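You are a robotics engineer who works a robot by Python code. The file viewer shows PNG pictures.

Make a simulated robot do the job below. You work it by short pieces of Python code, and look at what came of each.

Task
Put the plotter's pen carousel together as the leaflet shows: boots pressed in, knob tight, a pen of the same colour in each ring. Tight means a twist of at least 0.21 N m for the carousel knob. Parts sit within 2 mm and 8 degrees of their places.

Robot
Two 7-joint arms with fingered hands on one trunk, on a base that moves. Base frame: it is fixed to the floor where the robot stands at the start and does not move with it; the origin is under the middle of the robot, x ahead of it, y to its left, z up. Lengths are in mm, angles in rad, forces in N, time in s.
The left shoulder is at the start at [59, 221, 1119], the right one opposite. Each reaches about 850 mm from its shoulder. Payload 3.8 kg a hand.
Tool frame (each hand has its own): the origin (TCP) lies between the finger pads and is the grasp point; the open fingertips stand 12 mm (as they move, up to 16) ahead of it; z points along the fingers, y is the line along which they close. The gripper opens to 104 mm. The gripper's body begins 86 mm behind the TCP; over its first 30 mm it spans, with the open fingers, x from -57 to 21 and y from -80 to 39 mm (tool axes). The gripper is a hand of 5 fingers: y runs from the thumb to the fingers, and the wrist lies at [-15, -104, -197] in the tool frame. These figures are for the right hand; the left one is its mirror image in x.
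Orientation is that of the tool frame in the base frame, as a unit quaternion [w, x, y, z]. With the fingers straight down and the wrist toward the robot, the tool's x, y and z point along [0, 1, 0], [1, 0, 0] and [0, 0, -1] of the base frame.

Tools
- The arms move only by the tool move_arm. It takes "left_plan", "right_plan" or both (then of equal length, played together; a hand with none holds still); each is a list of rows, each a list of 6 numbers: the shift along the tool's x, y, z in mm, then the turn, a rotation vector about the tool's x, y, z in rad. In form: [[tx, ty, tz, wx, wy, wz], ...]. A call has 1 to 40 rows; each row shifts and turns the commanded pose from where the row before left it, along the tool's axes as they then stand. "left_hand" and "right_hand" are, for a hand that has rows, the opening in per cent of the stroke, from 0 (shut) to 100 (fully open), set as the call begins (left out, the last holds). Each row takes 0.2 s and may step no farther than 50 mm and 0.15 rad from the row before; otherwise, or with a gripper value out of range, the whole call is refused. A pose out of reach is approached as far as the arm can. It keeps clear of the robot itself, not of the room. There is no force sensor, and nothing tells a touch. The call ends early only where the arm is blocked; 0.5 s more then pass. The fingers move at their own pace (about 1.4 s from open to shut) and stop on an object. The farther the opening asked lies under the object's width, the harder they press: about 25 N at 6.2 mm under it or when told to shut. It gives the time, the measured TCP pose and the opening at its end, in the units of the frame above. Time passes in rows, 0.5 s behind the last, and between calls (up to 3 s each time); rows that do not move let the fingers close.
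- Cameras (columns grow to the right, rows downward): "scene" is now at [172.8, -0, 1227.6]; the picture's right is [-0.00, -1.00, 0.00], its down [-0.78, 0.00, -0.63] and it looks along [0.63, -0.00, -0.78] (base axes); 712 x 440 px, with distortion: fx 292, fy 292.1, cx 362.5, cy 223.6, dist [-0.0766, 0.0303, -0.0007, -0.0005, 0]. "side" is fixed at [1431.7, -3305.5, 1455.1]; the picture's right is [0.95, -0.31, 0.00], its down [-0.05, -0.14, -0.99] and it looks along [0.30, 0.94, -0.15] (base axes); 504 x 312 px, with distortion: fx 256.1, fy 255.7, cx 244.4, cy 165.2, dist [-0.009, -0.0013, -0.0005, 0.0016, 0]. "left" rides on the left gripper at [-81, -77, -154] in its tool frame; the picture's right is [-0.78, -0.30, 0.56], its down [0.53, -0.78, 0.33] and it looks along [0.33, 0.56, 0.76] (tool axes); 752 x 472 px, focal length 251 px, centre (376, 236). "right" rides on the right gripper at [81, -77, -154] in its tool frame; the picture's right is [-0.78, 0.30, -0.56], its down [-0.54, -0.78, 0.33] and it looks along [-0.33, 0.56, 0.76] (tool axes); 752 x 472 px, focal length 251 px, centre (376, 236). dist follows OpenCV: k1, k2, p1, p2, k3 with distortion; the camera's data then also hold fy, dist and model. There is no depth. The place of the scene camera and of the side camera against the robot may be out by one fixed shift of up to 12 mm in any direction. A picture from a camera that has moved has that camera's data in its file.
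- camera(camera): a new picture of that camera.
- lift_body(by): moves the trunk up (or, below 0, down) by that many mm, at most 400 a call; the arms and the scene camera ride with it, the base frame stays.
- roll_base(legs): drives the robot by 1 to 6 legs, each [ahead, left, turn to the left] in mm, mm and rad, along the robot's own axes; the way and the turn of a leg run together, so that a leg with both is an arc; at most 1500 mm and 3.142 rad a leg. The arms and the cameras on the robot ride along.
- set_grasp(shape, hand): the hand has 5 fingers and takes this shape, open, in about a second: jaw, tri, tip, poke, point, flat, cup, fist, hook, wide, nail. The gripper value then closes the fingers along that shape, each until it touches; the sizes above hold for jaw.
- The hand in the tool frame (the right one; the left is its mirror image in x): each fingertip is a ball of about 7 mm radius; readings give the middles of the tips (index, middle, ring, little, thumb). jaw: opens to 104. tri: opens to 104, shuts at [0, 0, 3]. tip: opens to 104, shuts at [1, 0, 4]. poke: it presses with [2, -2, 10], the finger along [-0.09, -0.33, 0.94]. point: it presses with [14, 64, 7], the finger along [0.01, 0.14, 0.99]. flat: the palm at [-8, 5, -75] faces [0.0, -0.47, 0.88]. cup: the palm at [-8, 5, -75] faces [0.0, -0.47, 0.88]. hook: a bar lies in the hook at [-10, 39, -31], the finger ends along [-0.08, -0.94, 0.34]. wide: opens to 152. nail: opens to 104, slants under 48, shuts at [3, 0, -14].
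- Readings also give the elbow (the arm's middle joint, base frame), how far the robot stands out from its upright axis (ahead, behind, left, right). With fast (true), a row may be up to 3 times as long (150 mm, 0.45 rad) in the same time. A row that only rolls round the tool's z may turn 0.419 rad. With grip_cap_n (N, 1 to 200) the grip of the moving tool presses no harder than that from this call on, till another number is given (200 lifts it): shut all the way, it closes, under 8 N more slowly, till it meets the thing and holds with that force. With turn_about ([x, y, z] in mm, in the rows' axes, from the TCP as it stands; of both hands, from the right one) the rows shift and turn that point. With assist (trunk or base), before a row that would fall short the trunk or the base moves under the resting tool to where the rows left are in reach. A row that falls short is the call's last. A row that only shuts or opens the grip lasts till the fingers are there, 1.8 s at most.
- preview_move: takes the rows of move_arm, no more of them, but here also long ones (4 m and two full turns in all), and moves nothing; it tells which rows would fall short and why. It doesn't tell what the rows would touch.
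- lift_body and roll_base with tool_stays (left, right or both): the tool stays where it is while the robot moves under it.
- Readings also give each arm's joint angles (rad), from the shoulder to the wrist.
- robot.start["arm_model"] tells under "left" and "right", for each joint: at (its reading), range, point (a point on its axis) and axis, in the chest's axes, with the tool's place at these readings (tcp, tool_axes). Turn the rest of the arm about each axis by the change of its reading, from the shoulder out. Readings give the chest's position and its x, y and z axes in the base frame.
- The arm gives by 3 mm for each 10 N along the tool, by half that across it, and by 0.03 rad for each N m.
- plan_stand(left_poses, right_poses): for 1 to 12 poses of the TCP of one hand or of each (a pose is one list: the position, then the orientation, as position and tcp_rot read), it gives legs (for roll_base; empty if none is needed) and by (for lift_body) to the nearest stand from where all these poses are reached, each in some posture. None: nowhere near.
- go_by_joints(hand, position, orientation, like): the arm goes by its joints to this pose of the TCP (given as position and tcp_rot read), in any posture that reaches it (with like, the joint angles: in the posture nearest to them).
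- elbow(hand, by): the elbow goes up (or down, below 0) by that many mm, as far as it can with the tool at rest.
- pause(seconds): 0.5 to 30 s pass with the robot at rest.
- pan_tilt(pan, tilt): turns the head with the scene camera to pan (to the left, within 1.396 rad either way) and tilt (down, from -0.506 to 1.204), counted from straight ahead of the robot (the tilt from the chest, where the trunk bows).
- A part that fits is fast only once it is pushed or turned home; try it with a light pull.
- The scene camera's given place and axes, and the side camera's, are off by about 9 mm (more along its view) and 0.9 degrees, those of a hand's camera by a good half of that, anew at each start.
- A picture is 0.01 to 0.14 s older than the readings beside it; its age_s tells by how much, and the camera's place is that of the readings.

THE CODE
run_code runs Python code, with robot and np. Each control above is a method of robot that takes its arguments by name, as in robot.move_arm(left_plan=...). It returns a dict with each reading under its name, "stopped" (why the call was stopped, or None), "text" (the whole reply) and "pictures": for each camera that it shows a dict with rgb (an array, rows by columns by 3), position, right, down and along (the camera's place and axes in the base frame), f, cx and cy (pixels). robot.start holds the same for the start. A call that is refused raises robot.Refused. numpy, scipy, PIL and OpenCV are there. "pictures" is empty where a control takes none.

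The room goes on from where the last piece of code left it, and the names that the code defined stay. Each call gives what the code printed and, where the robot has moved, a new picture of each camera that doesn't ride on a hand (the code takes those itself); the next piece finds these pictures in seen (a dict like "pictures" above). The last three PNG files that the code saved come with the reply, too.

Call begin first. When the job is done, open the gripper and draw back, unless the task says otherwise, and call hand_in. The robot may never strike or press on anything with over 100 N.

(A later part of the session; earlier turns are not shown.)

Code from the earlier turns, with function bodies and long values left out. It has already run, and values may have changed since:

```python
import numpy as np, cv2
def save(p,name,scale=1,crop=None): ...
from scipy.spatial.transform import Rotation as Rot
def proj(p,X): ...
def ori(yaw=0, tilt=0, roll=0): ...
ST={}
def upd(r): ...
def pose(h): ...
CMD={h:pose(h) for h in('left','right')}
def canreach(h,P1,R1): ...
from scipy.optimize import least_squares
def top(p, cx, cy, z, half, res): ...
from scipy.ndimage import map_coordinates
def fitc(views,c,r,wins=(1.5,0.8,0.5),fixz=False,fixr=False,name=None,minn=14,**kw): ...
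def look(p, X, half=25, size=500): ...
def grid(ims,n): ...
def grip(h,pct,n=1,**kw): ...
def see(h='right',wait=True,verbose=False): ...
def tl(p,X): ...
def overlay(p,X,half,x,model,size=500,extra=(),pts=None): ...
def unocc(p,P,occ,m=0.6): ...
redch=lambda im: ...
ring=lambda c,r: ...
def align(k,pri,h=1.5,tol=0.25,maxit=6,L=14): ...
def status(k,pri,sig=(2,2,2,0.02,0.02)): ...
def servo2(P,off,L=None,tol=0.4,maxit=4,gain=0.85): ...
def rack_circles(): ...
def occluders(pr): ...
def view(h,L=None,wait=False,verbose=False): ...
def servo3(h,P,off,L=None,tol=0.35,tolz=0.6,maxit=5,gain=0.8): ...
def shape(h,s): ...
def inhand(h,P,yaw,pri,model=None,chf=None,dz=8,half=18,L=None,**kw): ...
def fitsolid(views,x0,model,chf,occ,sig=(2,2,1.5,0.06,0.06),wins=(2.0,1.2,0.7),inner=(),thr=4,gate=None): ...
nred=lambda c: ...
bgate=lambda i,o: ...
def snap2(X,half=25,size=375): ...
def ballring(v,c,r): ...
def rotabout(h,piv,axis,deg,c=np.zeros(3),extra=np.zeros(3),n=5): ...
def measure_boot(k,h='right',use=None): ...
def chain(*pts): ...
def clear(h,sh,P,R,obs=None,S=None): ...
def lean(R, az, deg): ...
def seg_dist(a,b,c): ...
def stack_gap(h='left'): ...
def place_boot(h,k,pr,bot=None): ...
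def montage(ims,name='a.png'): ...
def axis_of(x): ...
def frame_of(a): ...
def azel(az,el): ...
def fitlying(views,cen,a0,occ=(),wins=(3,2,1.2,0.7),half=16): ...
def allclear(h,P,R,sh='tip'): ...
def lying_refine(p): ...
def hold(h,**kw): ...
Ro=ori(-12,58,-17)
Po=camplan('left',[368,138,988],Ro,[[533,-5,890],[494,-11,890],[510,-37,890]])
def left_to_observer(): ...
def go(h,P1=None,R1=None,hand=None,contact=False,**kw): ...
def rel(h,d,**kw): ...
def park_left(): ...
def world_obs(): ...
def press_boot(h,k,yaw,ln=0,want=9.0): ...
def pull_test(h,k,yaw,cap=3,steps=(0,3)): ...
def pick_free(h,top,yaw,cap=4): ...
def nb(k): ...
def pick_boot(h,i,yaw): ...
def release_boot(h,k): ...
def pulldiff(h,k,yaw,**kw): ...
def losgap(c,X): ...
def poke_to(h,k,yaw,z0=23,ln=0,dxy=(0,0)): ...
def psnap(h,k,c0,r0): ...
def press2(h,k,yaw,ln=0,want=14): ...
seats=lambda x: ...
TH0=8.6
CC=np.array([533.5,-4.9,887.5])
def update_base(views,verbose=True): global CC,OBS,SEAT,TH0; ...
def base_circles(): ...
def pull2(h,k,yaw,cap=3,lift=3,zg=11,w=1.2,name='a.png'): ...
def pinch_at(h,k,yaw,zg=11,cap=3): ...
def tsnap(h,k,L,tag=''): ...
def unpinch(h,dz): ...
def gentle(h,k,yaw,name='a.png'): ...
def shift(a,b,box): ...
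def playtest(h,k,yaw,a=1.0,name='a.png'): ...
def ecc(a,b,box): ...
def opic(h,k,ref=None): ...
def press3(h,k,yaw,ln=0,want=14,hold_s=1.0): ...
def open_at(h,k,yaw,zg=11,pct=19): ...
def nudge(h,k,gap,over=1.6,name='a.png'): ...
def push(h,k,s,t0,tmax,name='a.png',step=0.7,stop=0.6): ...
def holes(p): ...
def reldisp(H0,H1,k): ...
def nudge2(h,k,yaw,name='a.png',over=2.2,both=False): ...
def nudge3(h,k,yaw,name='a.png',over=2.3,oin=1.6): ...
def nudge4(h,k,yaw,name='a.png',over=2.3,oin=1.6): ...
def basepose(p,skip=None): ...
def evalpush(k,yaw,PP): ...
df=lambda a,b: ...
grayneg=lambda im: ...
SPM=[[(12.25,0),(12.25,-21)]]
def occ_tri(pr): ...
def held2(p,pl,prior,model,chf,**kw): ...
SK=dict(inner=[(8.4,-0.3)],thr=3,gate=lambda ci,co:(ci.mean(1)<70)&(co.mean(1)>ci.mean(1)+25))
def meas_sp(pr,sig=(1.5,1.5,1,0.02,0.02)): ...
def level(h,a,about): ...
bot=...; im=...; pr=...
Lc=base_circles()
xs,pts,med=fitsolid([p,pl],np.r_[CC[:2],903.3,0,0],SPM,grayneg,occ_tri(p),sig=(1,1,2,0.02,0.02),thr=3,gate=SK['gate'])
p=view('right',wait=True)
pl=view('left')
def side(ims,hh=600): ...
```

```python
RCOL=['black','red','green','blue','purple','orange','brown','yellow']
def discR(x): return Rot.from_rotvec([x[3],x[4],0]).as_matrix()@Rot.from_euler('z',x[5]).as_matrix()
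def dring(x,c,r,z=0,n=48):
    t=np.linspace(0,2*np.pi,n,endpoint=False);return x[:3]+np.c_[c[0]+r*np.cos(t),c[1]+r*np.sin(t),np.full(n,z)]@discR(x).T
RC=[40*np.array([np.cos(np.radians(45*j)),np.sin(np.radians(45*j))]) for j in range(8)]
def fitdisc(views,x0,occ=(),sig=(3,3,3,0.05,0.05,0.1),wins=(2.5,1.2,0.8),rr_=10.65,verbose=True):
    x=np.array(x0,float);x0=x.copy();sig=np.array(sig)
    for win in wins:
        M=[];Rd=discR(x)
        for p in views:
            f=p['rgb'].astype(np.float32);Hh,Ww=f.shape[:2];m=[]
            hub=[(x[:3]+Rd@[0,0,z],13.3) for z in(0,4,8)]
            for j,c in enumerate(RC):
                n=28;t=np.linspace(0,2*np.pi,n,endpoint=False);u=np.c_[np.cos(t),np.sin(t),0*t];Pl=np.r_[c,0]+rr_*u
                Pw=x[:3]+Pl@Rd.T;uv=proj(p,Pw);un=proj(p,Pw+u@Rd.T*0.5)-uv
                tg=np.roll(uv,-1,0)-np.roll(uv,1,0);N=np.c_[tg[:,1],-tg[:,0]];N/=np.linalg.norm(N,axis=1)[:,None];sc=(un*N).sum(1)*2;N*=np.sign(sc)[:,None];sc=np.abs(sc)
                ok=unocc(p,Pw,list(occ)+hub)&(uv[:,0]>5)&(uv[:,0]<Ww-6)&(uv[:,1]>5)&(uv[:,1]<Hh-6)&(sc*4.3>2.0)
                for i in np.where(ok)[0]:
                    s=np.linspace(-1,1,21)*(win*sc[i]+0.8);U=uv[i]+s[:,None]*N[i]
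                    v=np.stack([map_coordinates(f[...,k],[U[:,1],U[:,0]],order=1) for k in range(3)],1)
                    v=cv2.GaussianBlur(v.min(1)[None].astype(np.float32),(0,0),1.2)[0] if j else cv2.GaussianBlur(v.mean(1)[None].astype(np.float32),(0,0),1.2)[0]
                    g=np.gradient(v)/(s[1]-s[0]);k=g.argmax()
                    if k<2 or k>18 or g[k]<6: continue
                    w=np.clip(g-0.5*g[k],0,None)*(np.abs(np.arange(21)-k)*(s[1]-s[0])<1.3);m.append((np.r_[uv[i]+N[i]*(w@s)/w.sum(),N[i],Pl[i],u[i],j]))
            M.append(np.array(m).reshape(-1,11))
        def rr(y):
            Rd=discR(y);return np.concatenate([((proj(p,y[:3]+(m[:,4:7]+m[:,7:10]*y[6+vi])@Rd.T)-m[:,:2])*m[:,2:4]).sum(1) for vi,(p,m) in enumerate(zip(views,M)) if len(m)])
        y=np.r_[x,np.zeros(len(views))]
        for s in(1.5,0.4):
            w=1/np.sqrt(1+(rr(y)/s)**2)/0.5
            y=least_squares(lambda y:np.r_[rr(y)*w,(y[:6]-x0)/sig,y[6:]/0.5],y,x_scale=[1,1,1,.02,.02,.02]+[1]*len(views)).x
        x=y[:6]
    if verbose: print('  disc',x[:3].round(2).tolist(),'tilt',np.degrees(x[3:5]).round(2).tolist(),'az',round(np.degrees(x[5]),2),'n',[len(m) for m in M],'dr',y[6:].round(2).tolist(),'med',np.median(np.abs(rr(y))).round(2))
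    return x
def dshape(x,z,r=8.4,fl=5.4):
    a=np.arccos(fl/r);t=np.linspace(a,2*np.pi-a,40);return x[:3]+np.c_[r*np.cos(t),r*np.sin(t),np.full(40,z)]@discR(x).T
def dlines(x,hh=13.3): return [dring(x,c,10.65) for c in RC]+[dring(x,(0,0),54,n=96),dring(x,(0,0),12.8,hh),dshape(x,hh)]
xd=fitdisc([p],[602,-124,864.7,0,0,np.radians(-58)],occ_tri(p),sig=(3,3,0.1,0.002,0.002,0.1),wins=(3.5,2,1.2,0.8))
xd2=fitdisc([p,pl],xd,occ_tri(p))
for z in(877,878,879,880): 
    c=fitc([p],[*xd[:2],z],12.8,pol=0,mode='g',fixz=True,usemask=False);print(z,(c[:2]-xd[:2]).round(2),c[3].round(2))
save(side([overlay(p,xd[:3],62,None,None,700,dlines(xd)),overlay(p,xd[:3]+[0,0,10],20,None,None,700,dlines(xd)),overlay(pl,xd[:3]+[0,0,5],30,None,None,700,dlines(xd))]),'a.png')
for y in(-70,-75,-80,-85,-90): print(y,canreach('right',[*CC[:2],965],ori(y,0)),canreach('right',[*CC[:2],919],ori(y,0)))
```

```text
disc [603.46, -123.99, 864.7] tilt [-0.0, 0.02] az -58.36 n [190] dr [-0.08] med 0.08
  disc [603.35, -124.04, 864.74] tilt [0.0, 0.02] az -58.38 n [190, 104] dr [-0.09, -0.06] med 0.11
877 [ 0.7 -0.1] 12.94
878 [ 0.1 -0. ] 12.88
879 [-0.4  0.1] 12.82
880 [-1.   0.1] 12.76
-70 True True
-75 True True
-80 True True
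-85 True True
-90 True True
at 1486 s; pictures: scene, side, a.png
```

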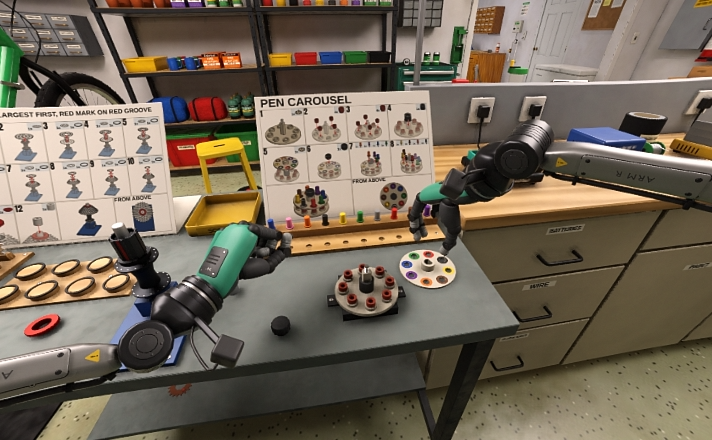

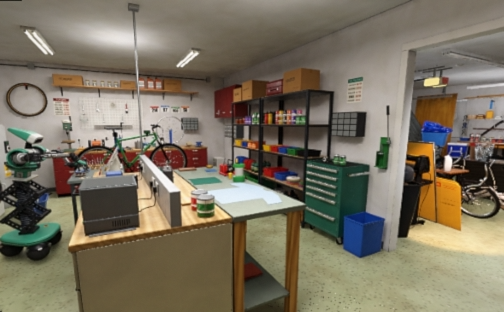

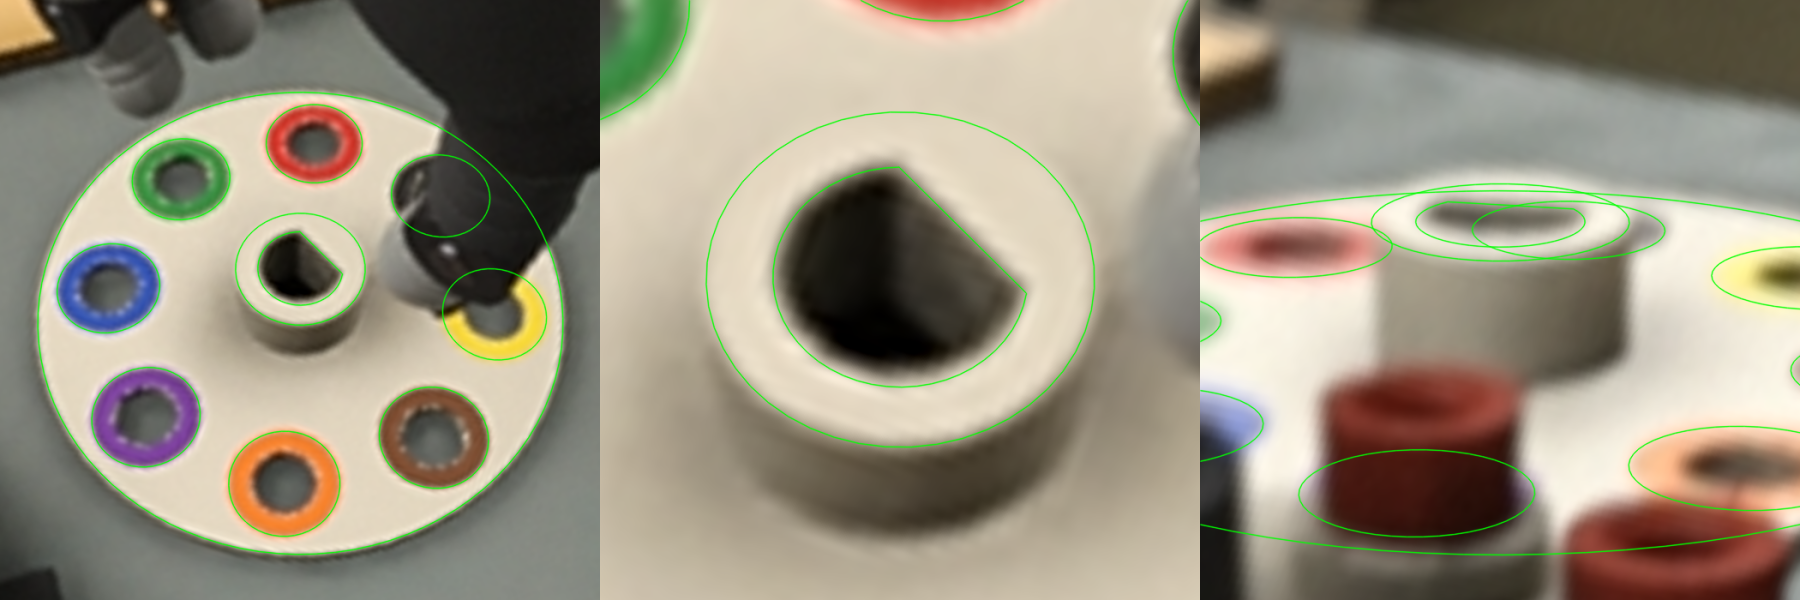

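```python
go('left',Po+[-35,35,0],Ro,step=20,quiet=True);print(stack_gap())
HH=13.5;xd=xd2.copy();DC=xd[:3].copy();R=ori(30,0)
Ld=[dict(c=np.r_[DC[:2]+(discR(xd)@np.r_[c,0])[:2],864.7],r=10.6,pol=0,mode='g',n=20) for j,c in enumerate(RC) if j not in(7,)]+[dict(c=DC,r=54,pol=-1,mode='g',n=72)]
go('right',DC+[0,0,60],R,hand=37,quiet=True);upd(robot.pause(seconds=0.8));print(ST['right_fingertips'],ST['right_joint angles'])
go('right',DC+[0,0,36],quiet=True,step=12)
off=np.array([0,-0.3,0])
p,e=servo3('right',DC+[0,0,34],off,Ld,tol=0.6,tolz=1.5)
rel('right',e+[0,0,-18],n=5,quiet=True)
p,e=servo3('right',DC+[0,0,12.6],off,Ld,tol=0.45,tolz=0.5)
pl=view('left')
grip('right',0,grip_cap_n=8);upd(robot.pause(seconds=0.8));print(ST['right_opening'],ST['right_fingertips'])
p1=view('right');pl1=view('left');xd=fitdisc([p1,pl1],xd,occ_tri(p1))
save(grid([look(v,DC+[0,0,8],35,420) for v in(p,p1,pl,pl1)],4),'a.png')
```

```text
172
[[9.3, 27.1, 3.7], [-9.3, 26.9, 3.5], [-25.7, -7.4, -55.0], [-36.2, -7.8, -61.0], [-0.1, -27.3, 3.2]] [1.894, 0.822, -1.73, 1.681, -1.73, 0.899, -2.726]
  servo it 1 e [0.15, -0.04, -0.74]
  servo it 1 e [0.1, -0.22, -0.43]
19.1 [[7.7, 15.0, 4.4], [-8.6, 16.6, 4.2], [-25.8, -5.8, -62.6], [-35.7, -7.0, -69.8], [0.7, -17.3, 3.0]]
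  disc [603.48, -123.73, 864.72] tilt [0.23, 0.5] az -60.55 n [139, 51] dr [0.04, 0.08] med 0.12
at 1495 s; pictures: scene, side, a.png
```

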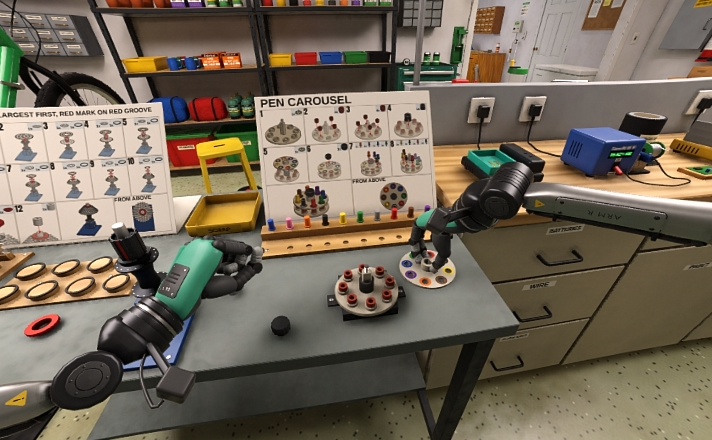

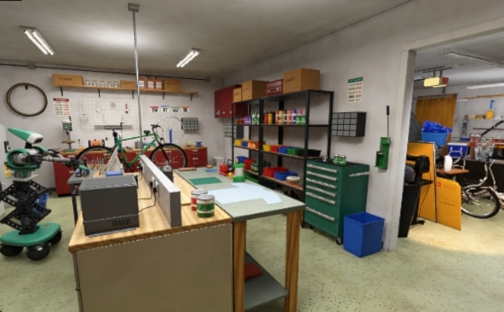

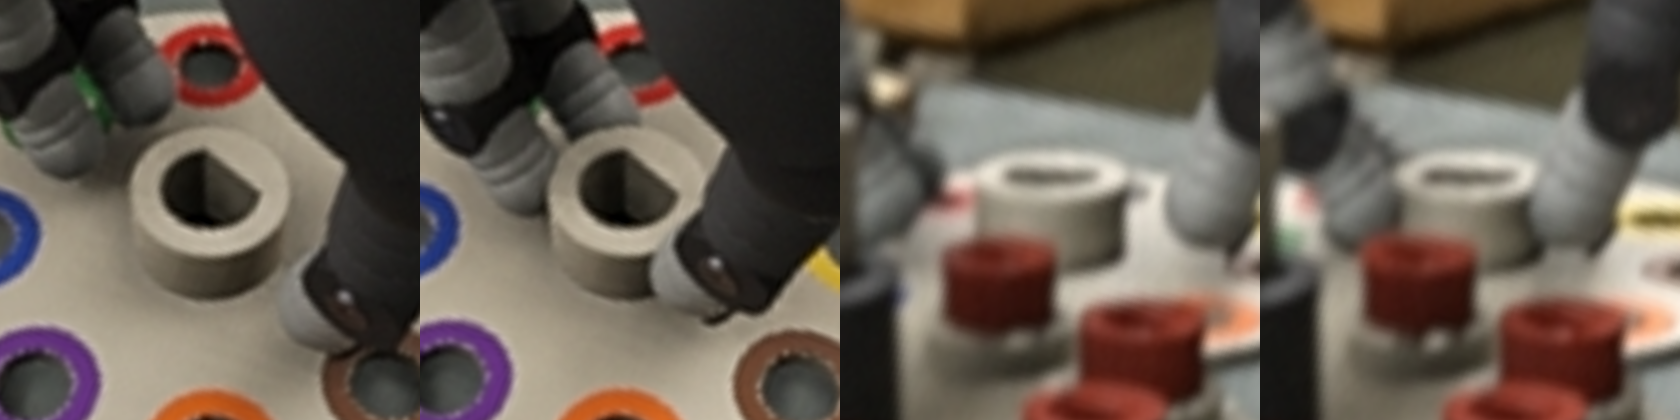

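```python
def d2tool(p,x): return p['Rt'].T@(x[:3]-p['Pt']),p['Rt'].T@discR(x)
def d2world(p,ih):
    c=p['Pt']+p['Rt']@ih[0];Rw=p['Rt']@ih[1];n=Rw[:,2];w=np.cross([0,0,1],n);Rt_=Rot.from_rotvec(w/max(np.linalg.norm(w),1e-9)*np.arcsin(np.linalg.norm(w))).as_matrix()
    Rz=Rt_.T@Rw;rv=Rot.from_matrix(Rt_).as_rotvec();return np.r_[c,rv[:2],np.arctan2(Rz[1,0],Rz[0,0])]
ih=d2tool(p1,xd);print(ih[0])
def meas_d(L=None,two=True):
    global ih
    p=view('right',L);pl=view('left',L) if two else None
    x=fitdisc([p,pl] if two else [p],d2world(p,ih),occ_tri(p));ih=d2tool(p,x);print('    inhand',ih[0].round(2),np.degrees(ih[1][:2,2]).round(1),round(np.degrees(np.arctan2(ih[1][1,0],ih[1][0,0])),1))
    return x,p,pl
rel('right',[0,0,12],n=5,quiet=True);x,p,pl=meas_d()
rel('right',[0,0,85],n=8,quiet=True);x,p2,pl2=meas_d(two=False)
save(side([overlay(p,x[:3]-[0,0,85],62,None,None,600),overlay(p2,x[:3],62,None,None,600,dlines(x,HH)),overlay(view('left'),x[:3],62,None,None,600,dlines(x,HH))]),'a.png')
```

```text
[-0.1 -0.2 12.9]
  disc [603.96, -124.28, 876.48] tilt [0.74, 0.45] az -58.53 n [139, 45] dr [0.05, -0.12] med 0.15
    inhand [-0.5 -0.  13.2] [-1.1  0.3] 178.7
  disc [602.83, -123.82, 960.75] tilt [0.61, 1.32] az -59.44 n [138] dr [0.03] med 0.1
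    inhand [-0.1 -0.2 12.8] [-1.4  1.1] 179.6
at 1498 s; pictures: scene, side, a.png
```

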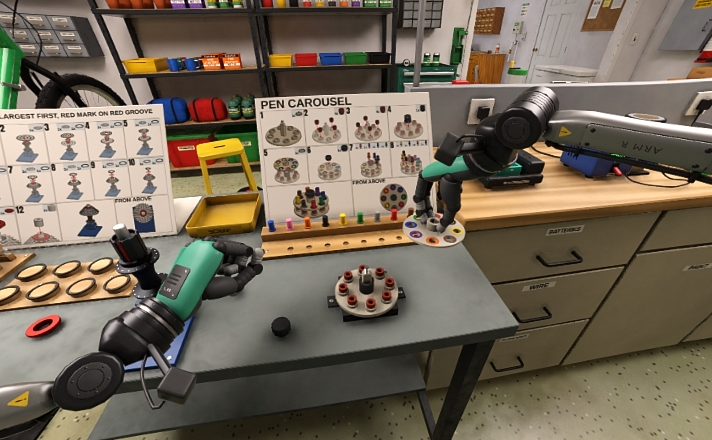

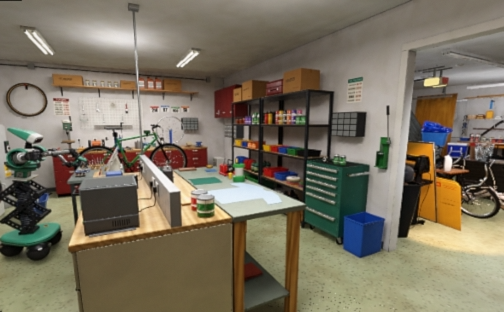

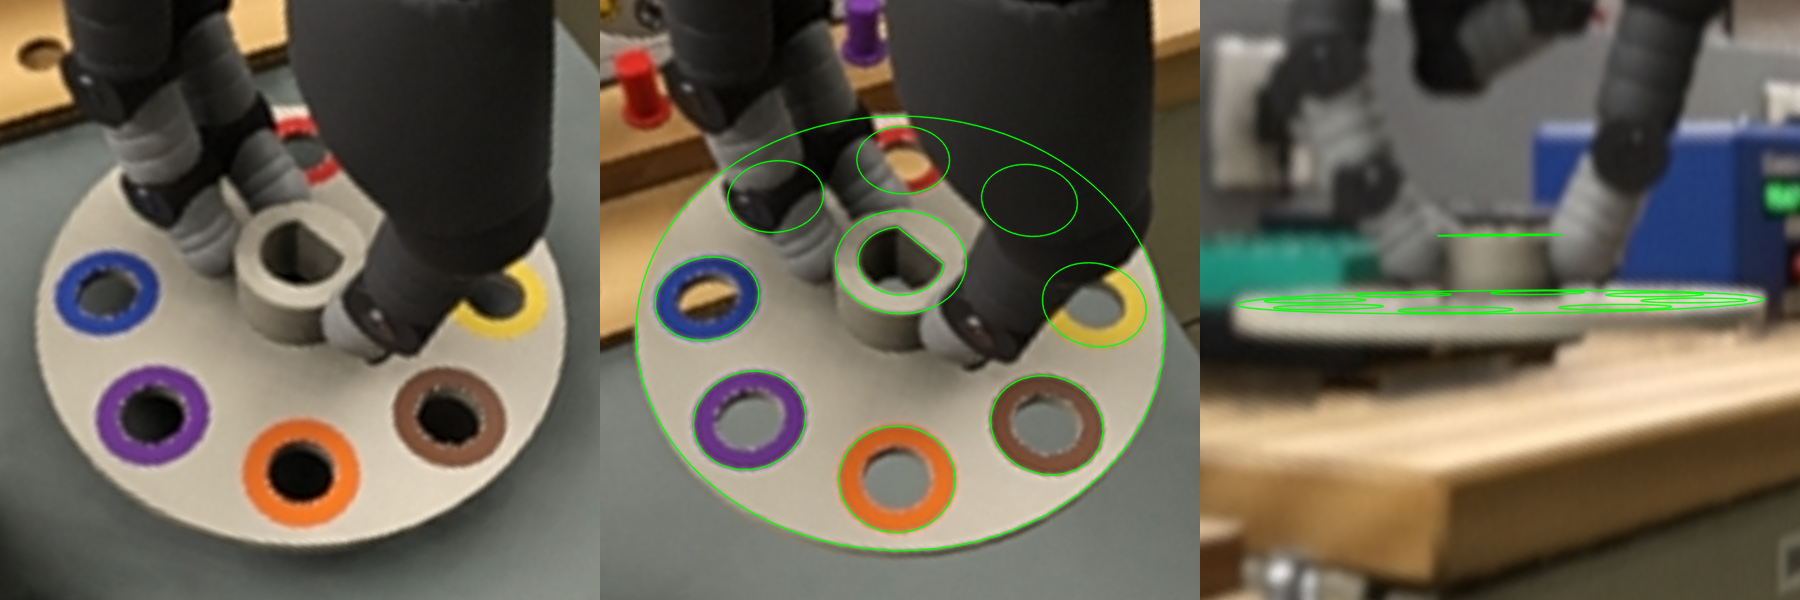

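```python
yw=30+((TH0+180)-360-np.degrees(x[5]));print(yw)
print(canreach('right',[545,-95,975],ori(yw,0)))
go('right',[545,-95,975],ori(yw,0),quiet=True,rstep=0.09);print(ST['right_joint angles'],ST['right_elbow'])
upd(robot.pause(seconds=0.5))
update_base([view('right'),view('left')])
x,p,pl=meas_d(base_circles(),two=False);pl=view('left',base_circles())
post=lambda z:dshape(np.r_[CC[:2],z,0,0,np.radians(TH0+180)],0,7.8,4.9)
ex=[post(921.7),post(903.3),ring(np.r_[CC[:2],934.5],3.2)]
save(side([overlay(p,[*CC[:2],915],25,None,None,600,ex),overlay(pl,[*CC[:2],915],25,None,None,600,ex),p['rgb']]),'a.png')
```

```text
-81.68005647191353
True
[2.244, 0.204, -2.049, 1.415, -1.426, 1.829, -0.689] [326.9, -254.9, 1237.7]
  base [532.64, -4.73, 8.75] med 0.14 holes 8 r 3.6
  disc [542.56, -93.76, 963.23] tilt [0.19, -0.19] az -171.03 n [139] dr [0.01] med 0.1
    inhand [-0.5 -0.2 13.2] [-0.3  0.1] 179.1
at 1503 s; pictures: scene, side
```

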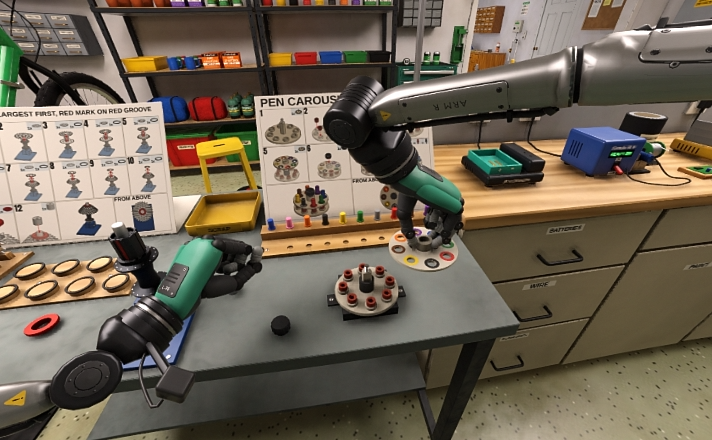

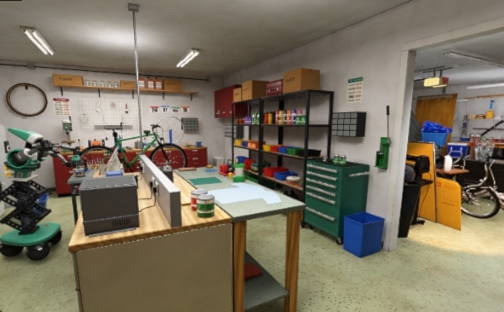

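```python
save(side([overlay(p,[*CC[:2],915],25,None,None,600,ex),overlay(pl,[*CC[:2],915],25,None,None,600,ex)]),'a.png');save(p['rgb'],'b.png')
q=see('right',wait=False,verbose=True);q=see('left',wait=False,verbose=True)
```

```text
loc n 49 med 0.19 Pt [543.0, -94.24, 976.19] vs read [-0.1, 0.35, 0.14]
loc n 91 med 0.3 Pt [524.87, 164.4, 953.52] vs read [0.6, 0.26, 0.34]
at 1503 s; pictures: a.png, b.png
```

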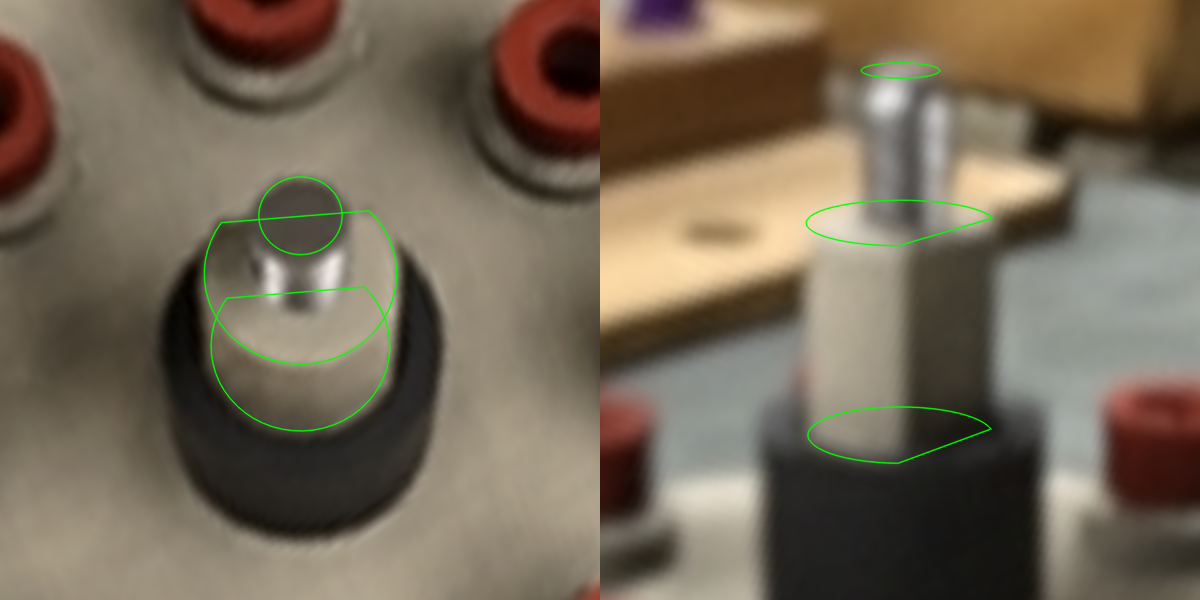

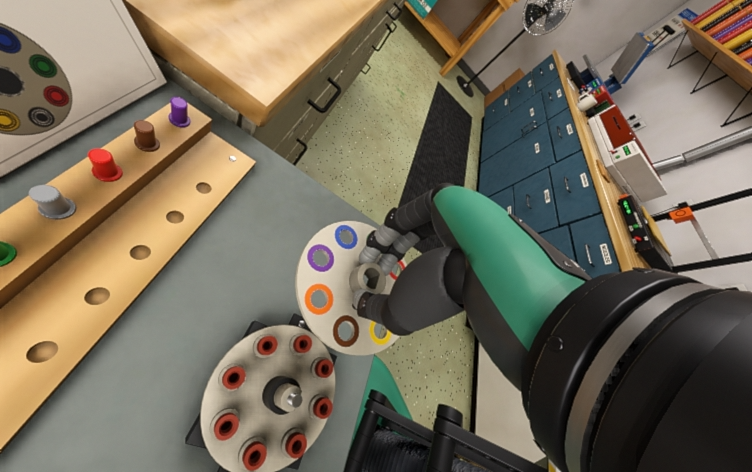

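```python
def rimL(p_pos):
    return [dict(c=np.r_[CC[:2],882.2],r=54,pol=-1,mode='g',n=128)]+rack_circles()
def disc_err(x): return np.r_[CC[:2]-x[:2]],(np.radians(TH0+180)-x[5]+np.pi)%(2*np.pi)-np.pi
def disc_to(x,z,g=1.0,gr=1.0,n=4):
    e,da=disc_err(x);P,R=CMD['right'];Rw=Rot.from_rotvec(gr*np.array([-x[3],-x[4],da])).as_matrix()
    go('right',x[:3]+Rw@(P-x[:3])+np.r_[g*e,z-x[2]],Rw@R,quiet=True,n=n)
def dshow(x,p,pl):
    ex=[ring(np.r_[CC[:2],882.2],54)]
    return [overlay(p,x[:3]-[0,0,12],68,None,None,600,dlines(x,HH)+ex),overlay(pl,x[:3]-[0,0,12],60,None,None,600,[dring(x,(0,0),54,n=96),dring(x,(0,0),12.85,HH),post(921.7)]+ex)]
disc_to(x,963,n=6);x,p,pl=meas_d(rimL(0));print(disc_err(x))
disc_to(x,944,n=5);x,p,pl=meas_d(rimL(0));print(disc_err(x))
im0=dshow(x,p,pl);montage([im0]);save(side(im0,750),'a.png')
```

```text
disc [535.1, -5.29, 964.96] tilt [0.36, -0.47] az -171.05 n [139, 16] dr [-0.01, -0.51] med 0.1
    inhand [-0.3 -0.3 13. ] [-0.5  0.3] 179.2
(array([-2.5,  0.6]), np.float64(-0.003404728258715295))
  disc [529.79, -5.66, 940.78] tilt [-0.54, -0.4] az -171.49 n [140, 53] dr [0.03, -0.2] med 0.16
    inhand [-0.6 -0.1 13.8] [-0.7 -0.2] 179.0
(array([2.9, 0.9]), np.float64(0.004288971657299356))
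at 1507 s; pictures: scene, side, a.png
```

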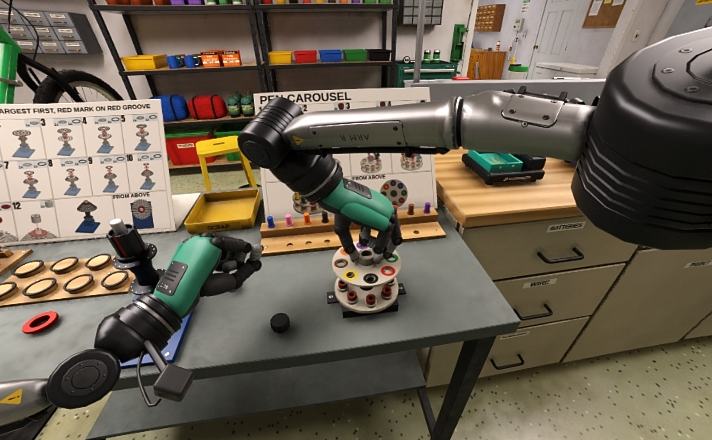

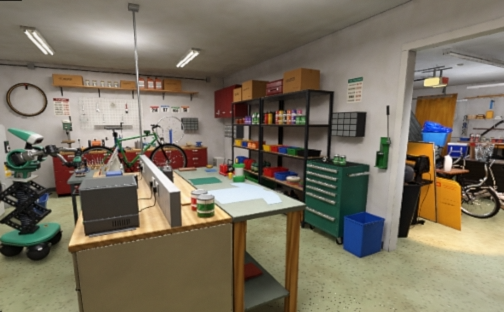

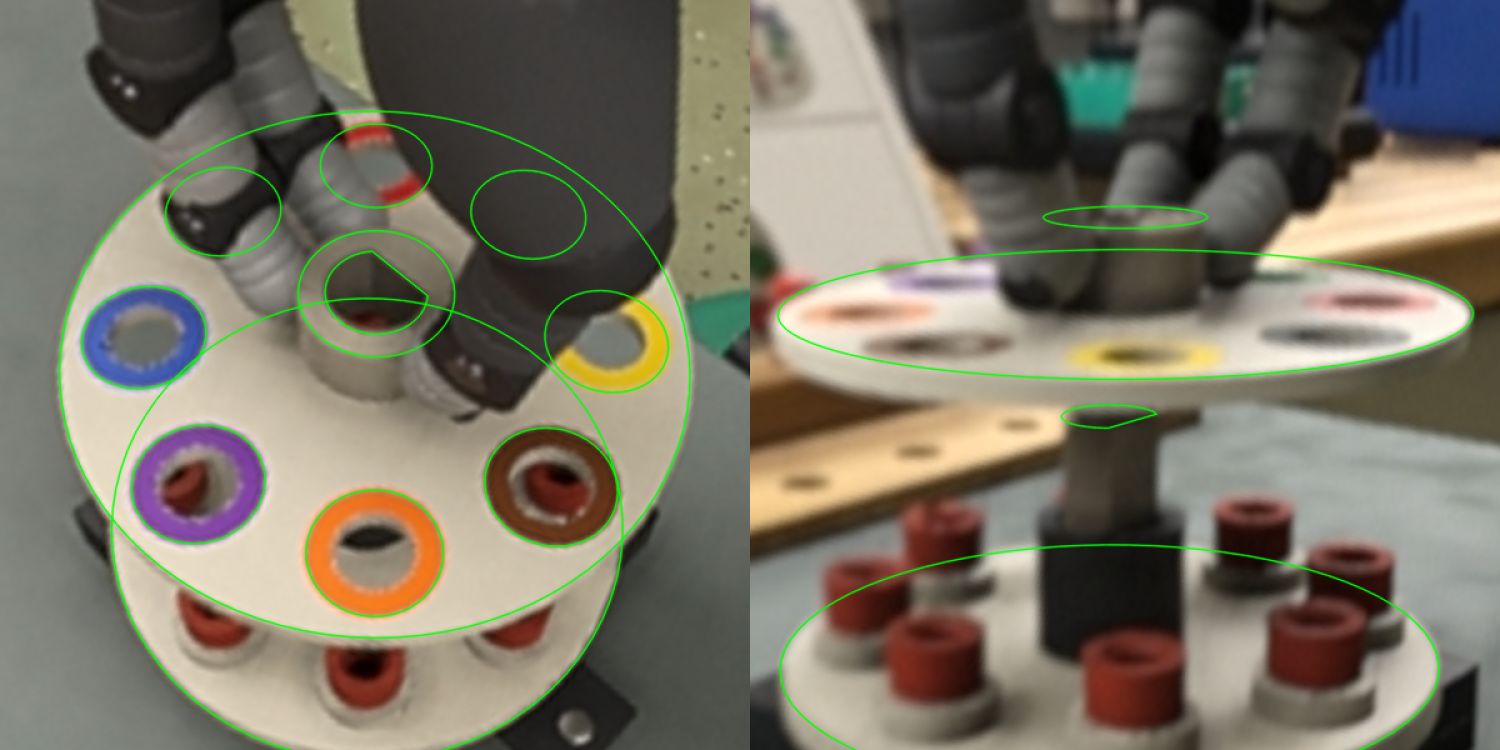

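```python
def dm():
    x,p,pl=meas_d(rimL(0));e,da=disc_err(x)
    print('    err',e.round(2).tolist(),round(np.degrees(da),2),'Pt-read',(p['Pt']-pose('right')[0]).round(1),'Pt-cmd',(p['Pt']-CMD['right'][0]).round(1),'read-cmd',(pose('right')[0]-CMD['right'][0]).round(1))
    return x,p,pl
disc_to(x,941,gr=0.7,n=3);x,p,pl=dm()
assert np.abs(disc_err(x)[0]).max()<1.3
disc_to(x,930.5,g=0.8,gr=0.7,n=5);x,p,pl=dm()
x,p,pl=dm()
save(side(dshow(x,p,pl),750),'a.png')
```

```text
disc [532.96, -5.18, 941.98] tilt [-0.19, 0.64] az -171.15 n [140, 50] dr [0.01, -0.01] med 0.11
    inhand [-0.5 -0.2 13.3] [-0.2  0.2] 179.2
    err [-0.31, 0.45] -0.1 Pt-read [-1.1 -0.4 -0.6] Pt-cmd [-2.  -0.8  1.3] read-cmd [-0.9 -0.3  1.9]
  disc [533.67, -4.41, 931.23] tilt [0.44, 1.06] az -171.04 n [137, 56] dr [-0.02, -0.09] med 0.12
    inhand [-0.5 -0.4 12.8] [0.7 0.5] 179.0
    err [-1.02, -0.31] -0.21 Pt-read [-1.3  0.   0.4] Pt-cmd [-1.  -0.7  1.5] read-cmd [ 0.3 -0.7  1.1]
  disc [533.63, -4.31, 931.22] tilt [0.48, 1.18] az -171.01 n [137, 56] dr [-0.03, -0.07] med 0.13
    inhand [-0.4 -0.5 12.5] [0.8 0.5] 179.1
    err [-0.98, -0.41] -0.23 Pt-read [-1.4 -0.   0. ] Pt-cmd [-1.1 -0.7  1.2] read-cmd [ 0.3 -0.7  1.1]
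at 1509 s; pictures: scene, side, a.png
```

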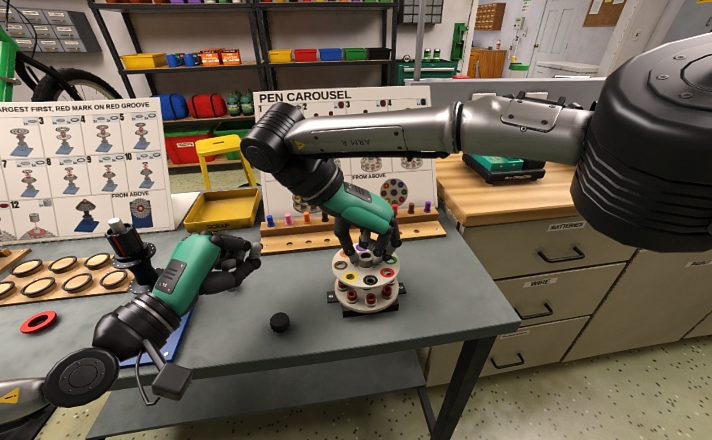

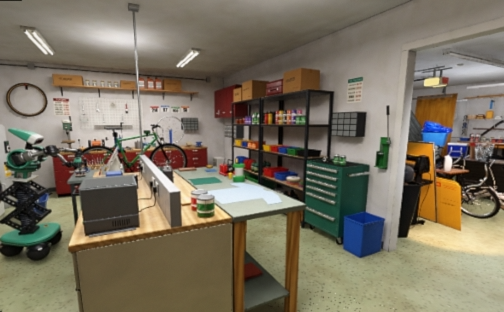

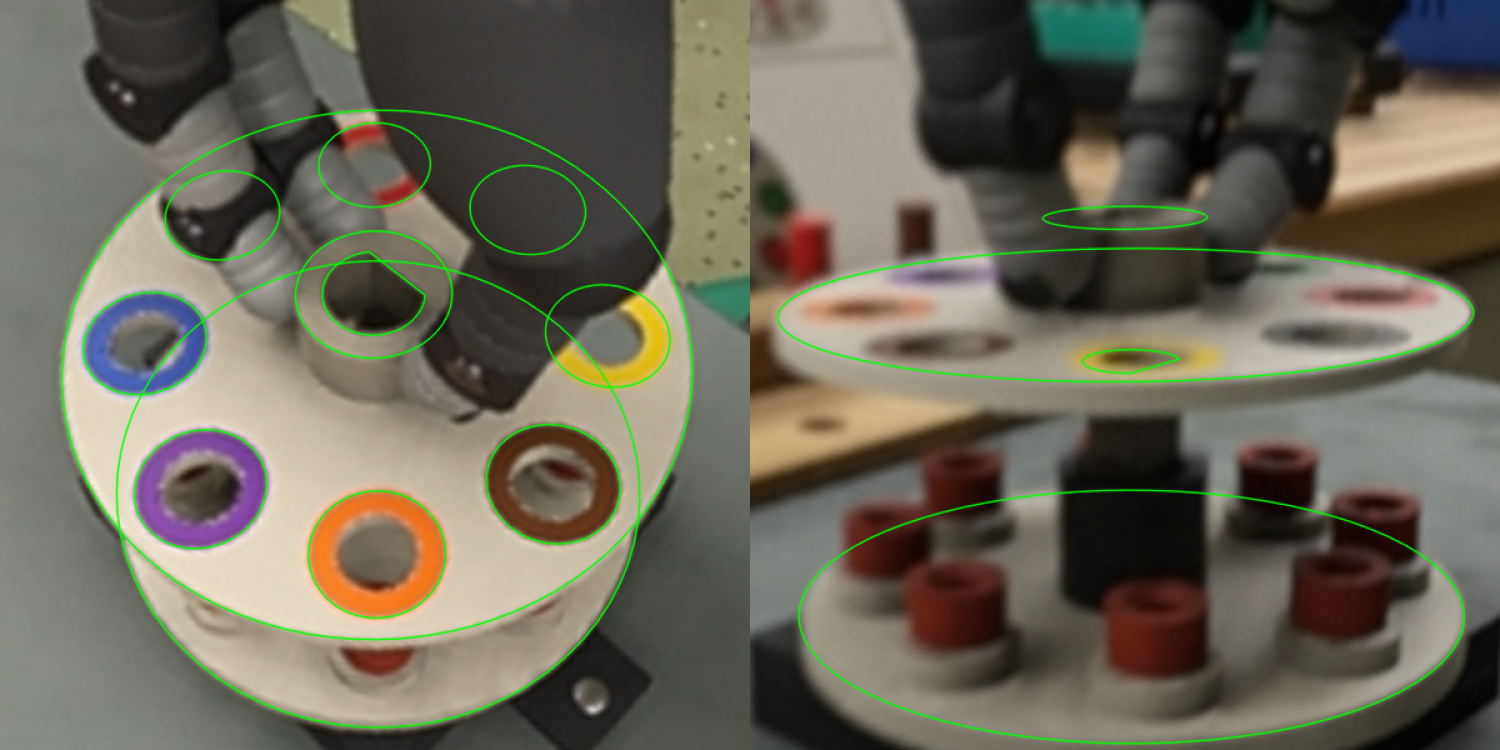

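```python
disc_to(x,928.2,g=0.9,gr=0.6,n=4);x,p,pl=dm()
for i in range(2):
    if np.abs(disc_err(x)[0]).max()<0.4: break
    disc_to(x,928,g=0.7,gr=0,n=2);x,p,pl=dm()
disc_to(x,923.5,g=0.6,gr=0,n=5);x,p,pl=dm()
save(side(dshow(x,p,pl),750),'a.png')
```

```text
disc [532.2, -4.1, 927.81] tilt [-0.06, -0.06] az -171.6 n [138, 74] dr [-0.02, -0.07] med 0.12
    inhand [-0.4 -0.3 13. ] [-0.   0.4] 179.1
    err [0.45, -0.62] 0.36 Pt-read [-1.7  0.4  0.3] Pt-cmd [-1.6  0.2  1.2] read-cmd [ 0.  -0.3  0.9]
  disc [532.69, -4.92, 928.1] tilt [-0.03, -0.19] az -171.61 n [138, 75] dr [-0.01, -0.08] med 0.12
    inhand [-0.4 -0.3 13.1] [-0.1  0.4] 179.1
    err [-0.05, 0.19] 0.36 Pt-read [-1.2 -0.8 -0.4] Pt-cmd [-1.5 -0.2  1.4] read-cmd [-0.3  0.6  1.8]
  disc [532.68, -4.78, 922.99] tilt [-0.02, 0.27] az -171.55 n [137, 81] dr [-0.02, -0.04] med 0.13
    inhand [-0.4 -0.3 12.6] [0.4 0.5] 179.1
    err [-0.03, 0.05] 0.31 Pt-read [-0.3 -1.3 -0.5] Pt-cmd [-1.5 -0.2  0.4] read-cmd [-1.2  1.1  1. ]
at 1512 s; pictures: scene, side, a.png
```

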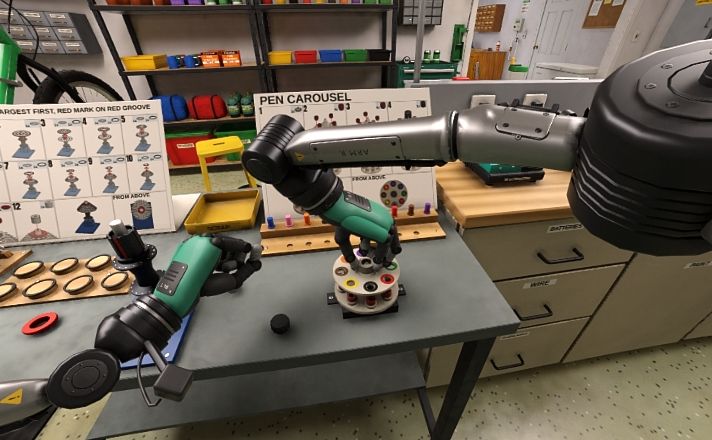

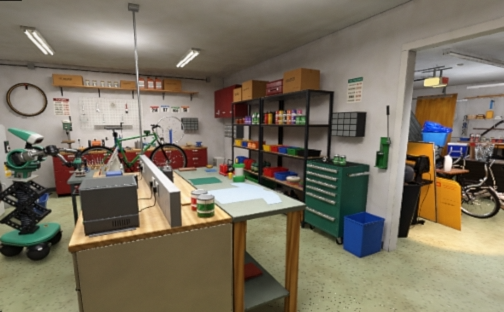

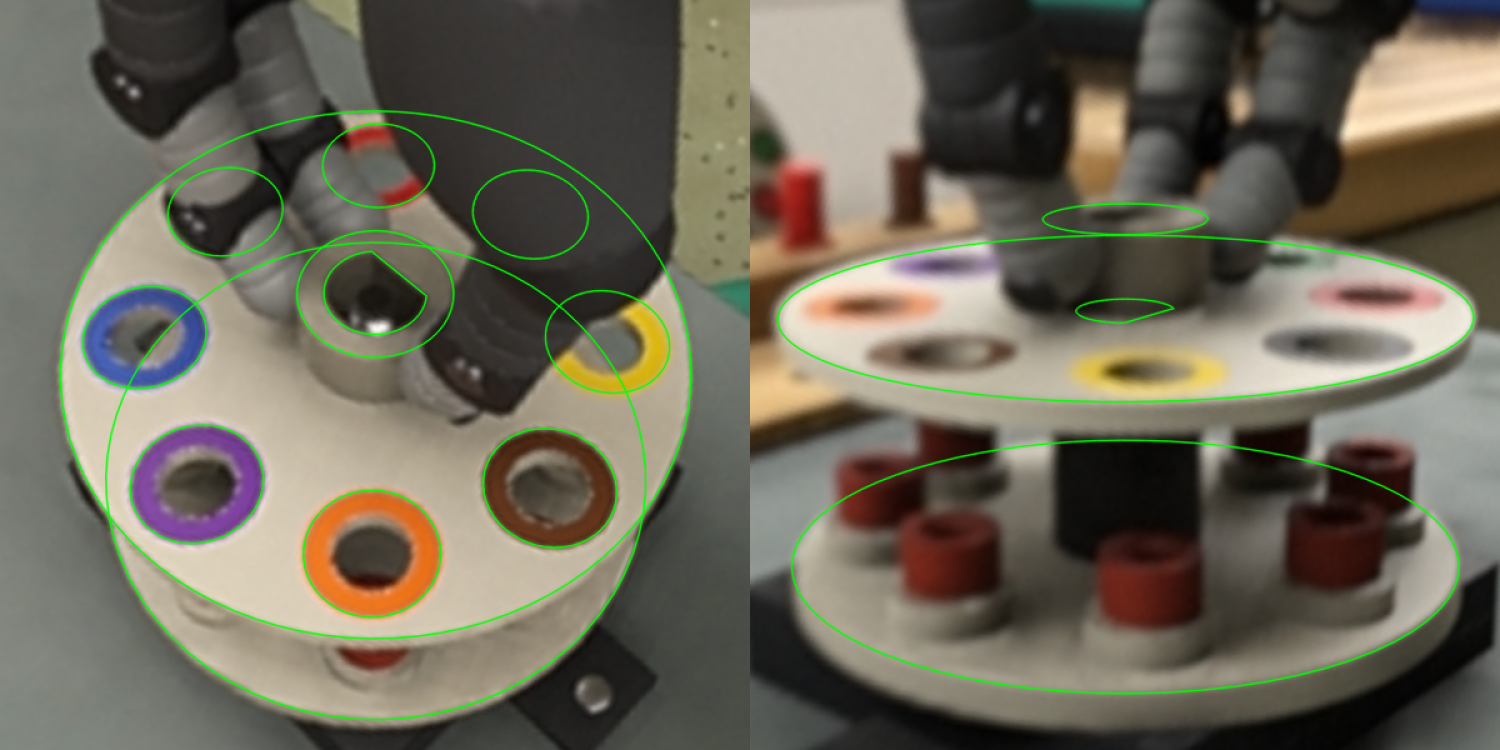

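```python
for zt in(918,913,909,906.5):
    disc_to(x,zt,g=0.5,gr=0,n=4);x,p,pl=dm()
    if x[2]>zt+1.3: print('held up');break
save(side(dshow(x,p,pl),750),'a.png')
```

```text
loc: few matches 9
  disc [532.57, -5.13, 919.47] tilt [-0.15, 0.49] az -171.56 n [137, 87] dr [-0.0, -0.15] med 0.12
    inhand [-0.6 -0.3 13.1] [0.6 0.5] 179.1
    err [0.08, 0.4] 0.31 Pt-read [-0.6 -0.8  0.2] Pt-cmd [-1.4 -0.5  2.4] read-cmd [-0.8  0.3  2.1]
held up
at 1513 s; pictures: scene, side, a.png
```

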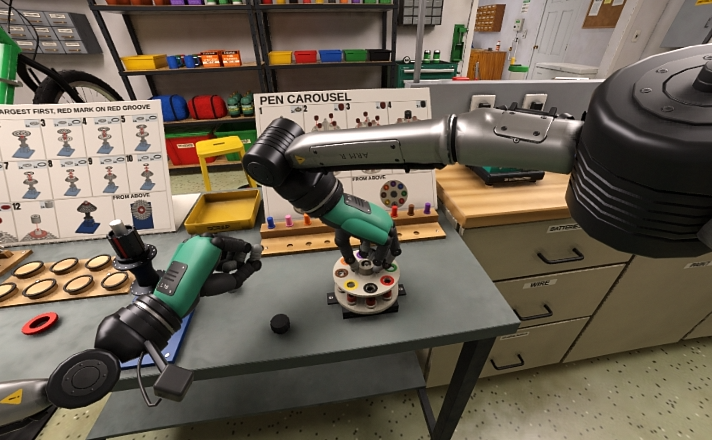

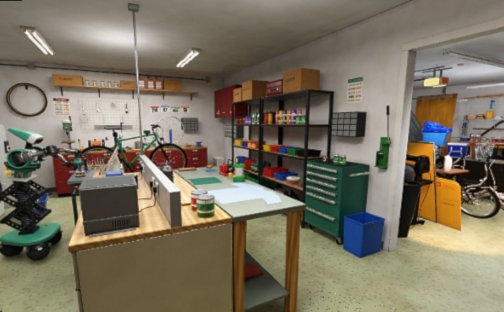

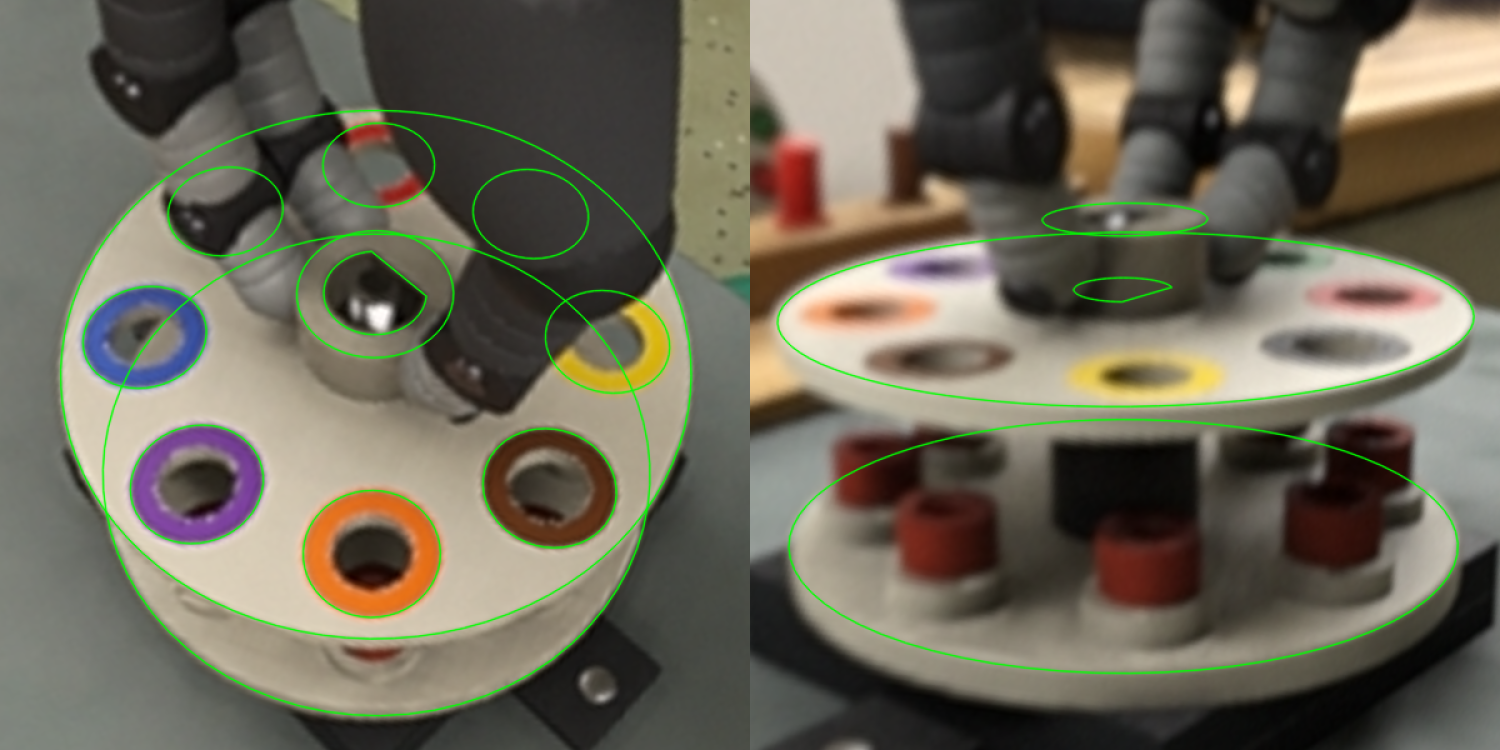

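```python
for zt in(915,911,908.2,906):
    disc_to(x,zt,g=0.5,gr=0,n=4);x,p,pl=dm()
    if x[2]>zt+1.6: print('held up');break
save(side(dshow(x,p,pl),750),'a.png')
```

```text
disc [532.62, -5.41, 913.99] tilt [-0.02, 0.02] az -171.42 n [138, 101] dr [0.0, -0.19] med 0.17
    inhand [-0.6 -0.3 13.3] [0.1 0.4] 179.0
    err [0.03, 0.68] 0.17 Pt-read [-1.  -0.4  0.1] Pt-cmd [-1.4 -1.   1.6] read-cmd [-0.4 -0.6  1.5]
  disc [532.73, -4.57, 911.42] tilt [-0.04, 0.45] az -171.48 n [137, 104] dr [-0.01, -0.04] med 0.19
    inhand [-0.5 -0.2 12.6] [0.6 0.5] 179.0
    err [-0.09, -0.15] 0.23 Pt-read [-1.6 -1.4  0.1] Pt-cmd [-1.4 -0.4  1.3] read-cmd [0.2 1.  1.2]
loc: few matches 8
  disc [532.11, -5.19, 909.05] tilt [0.04, -0.24] az -171.56 n [139, 111] dr [-0.0, -0.14] med 0.2
    inhand [-0.4 -0.3 13.1] [-0.1  0.6] 179.2
    err [0.54, 0.46] 0.32 Pt-read [ 0.6 -1.6  0.8] Pt-cmd [-2.  -1.1  2.7] read-cmd [-2.7  0.6  1.9]
loc: few matches 6
  disc [532.34, -4.72, 908.81] tilt [0.04, 0.17] az -171.6 n [137, 111] dr [-0.02, -0.08] med 0.11
    inhand [-0.3 -0.1 12. ] [0.3 0.6] 179.0
    err [0.3, -0.01] 0.35 Pt-read [-0.1 -0.8  0.7] Pt-cmd [-2.2 -0.6  4.4] read-cmd [-2.1  0.1  3.7]
held up
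at 1517 s; pictures: scene, side, a.png
```

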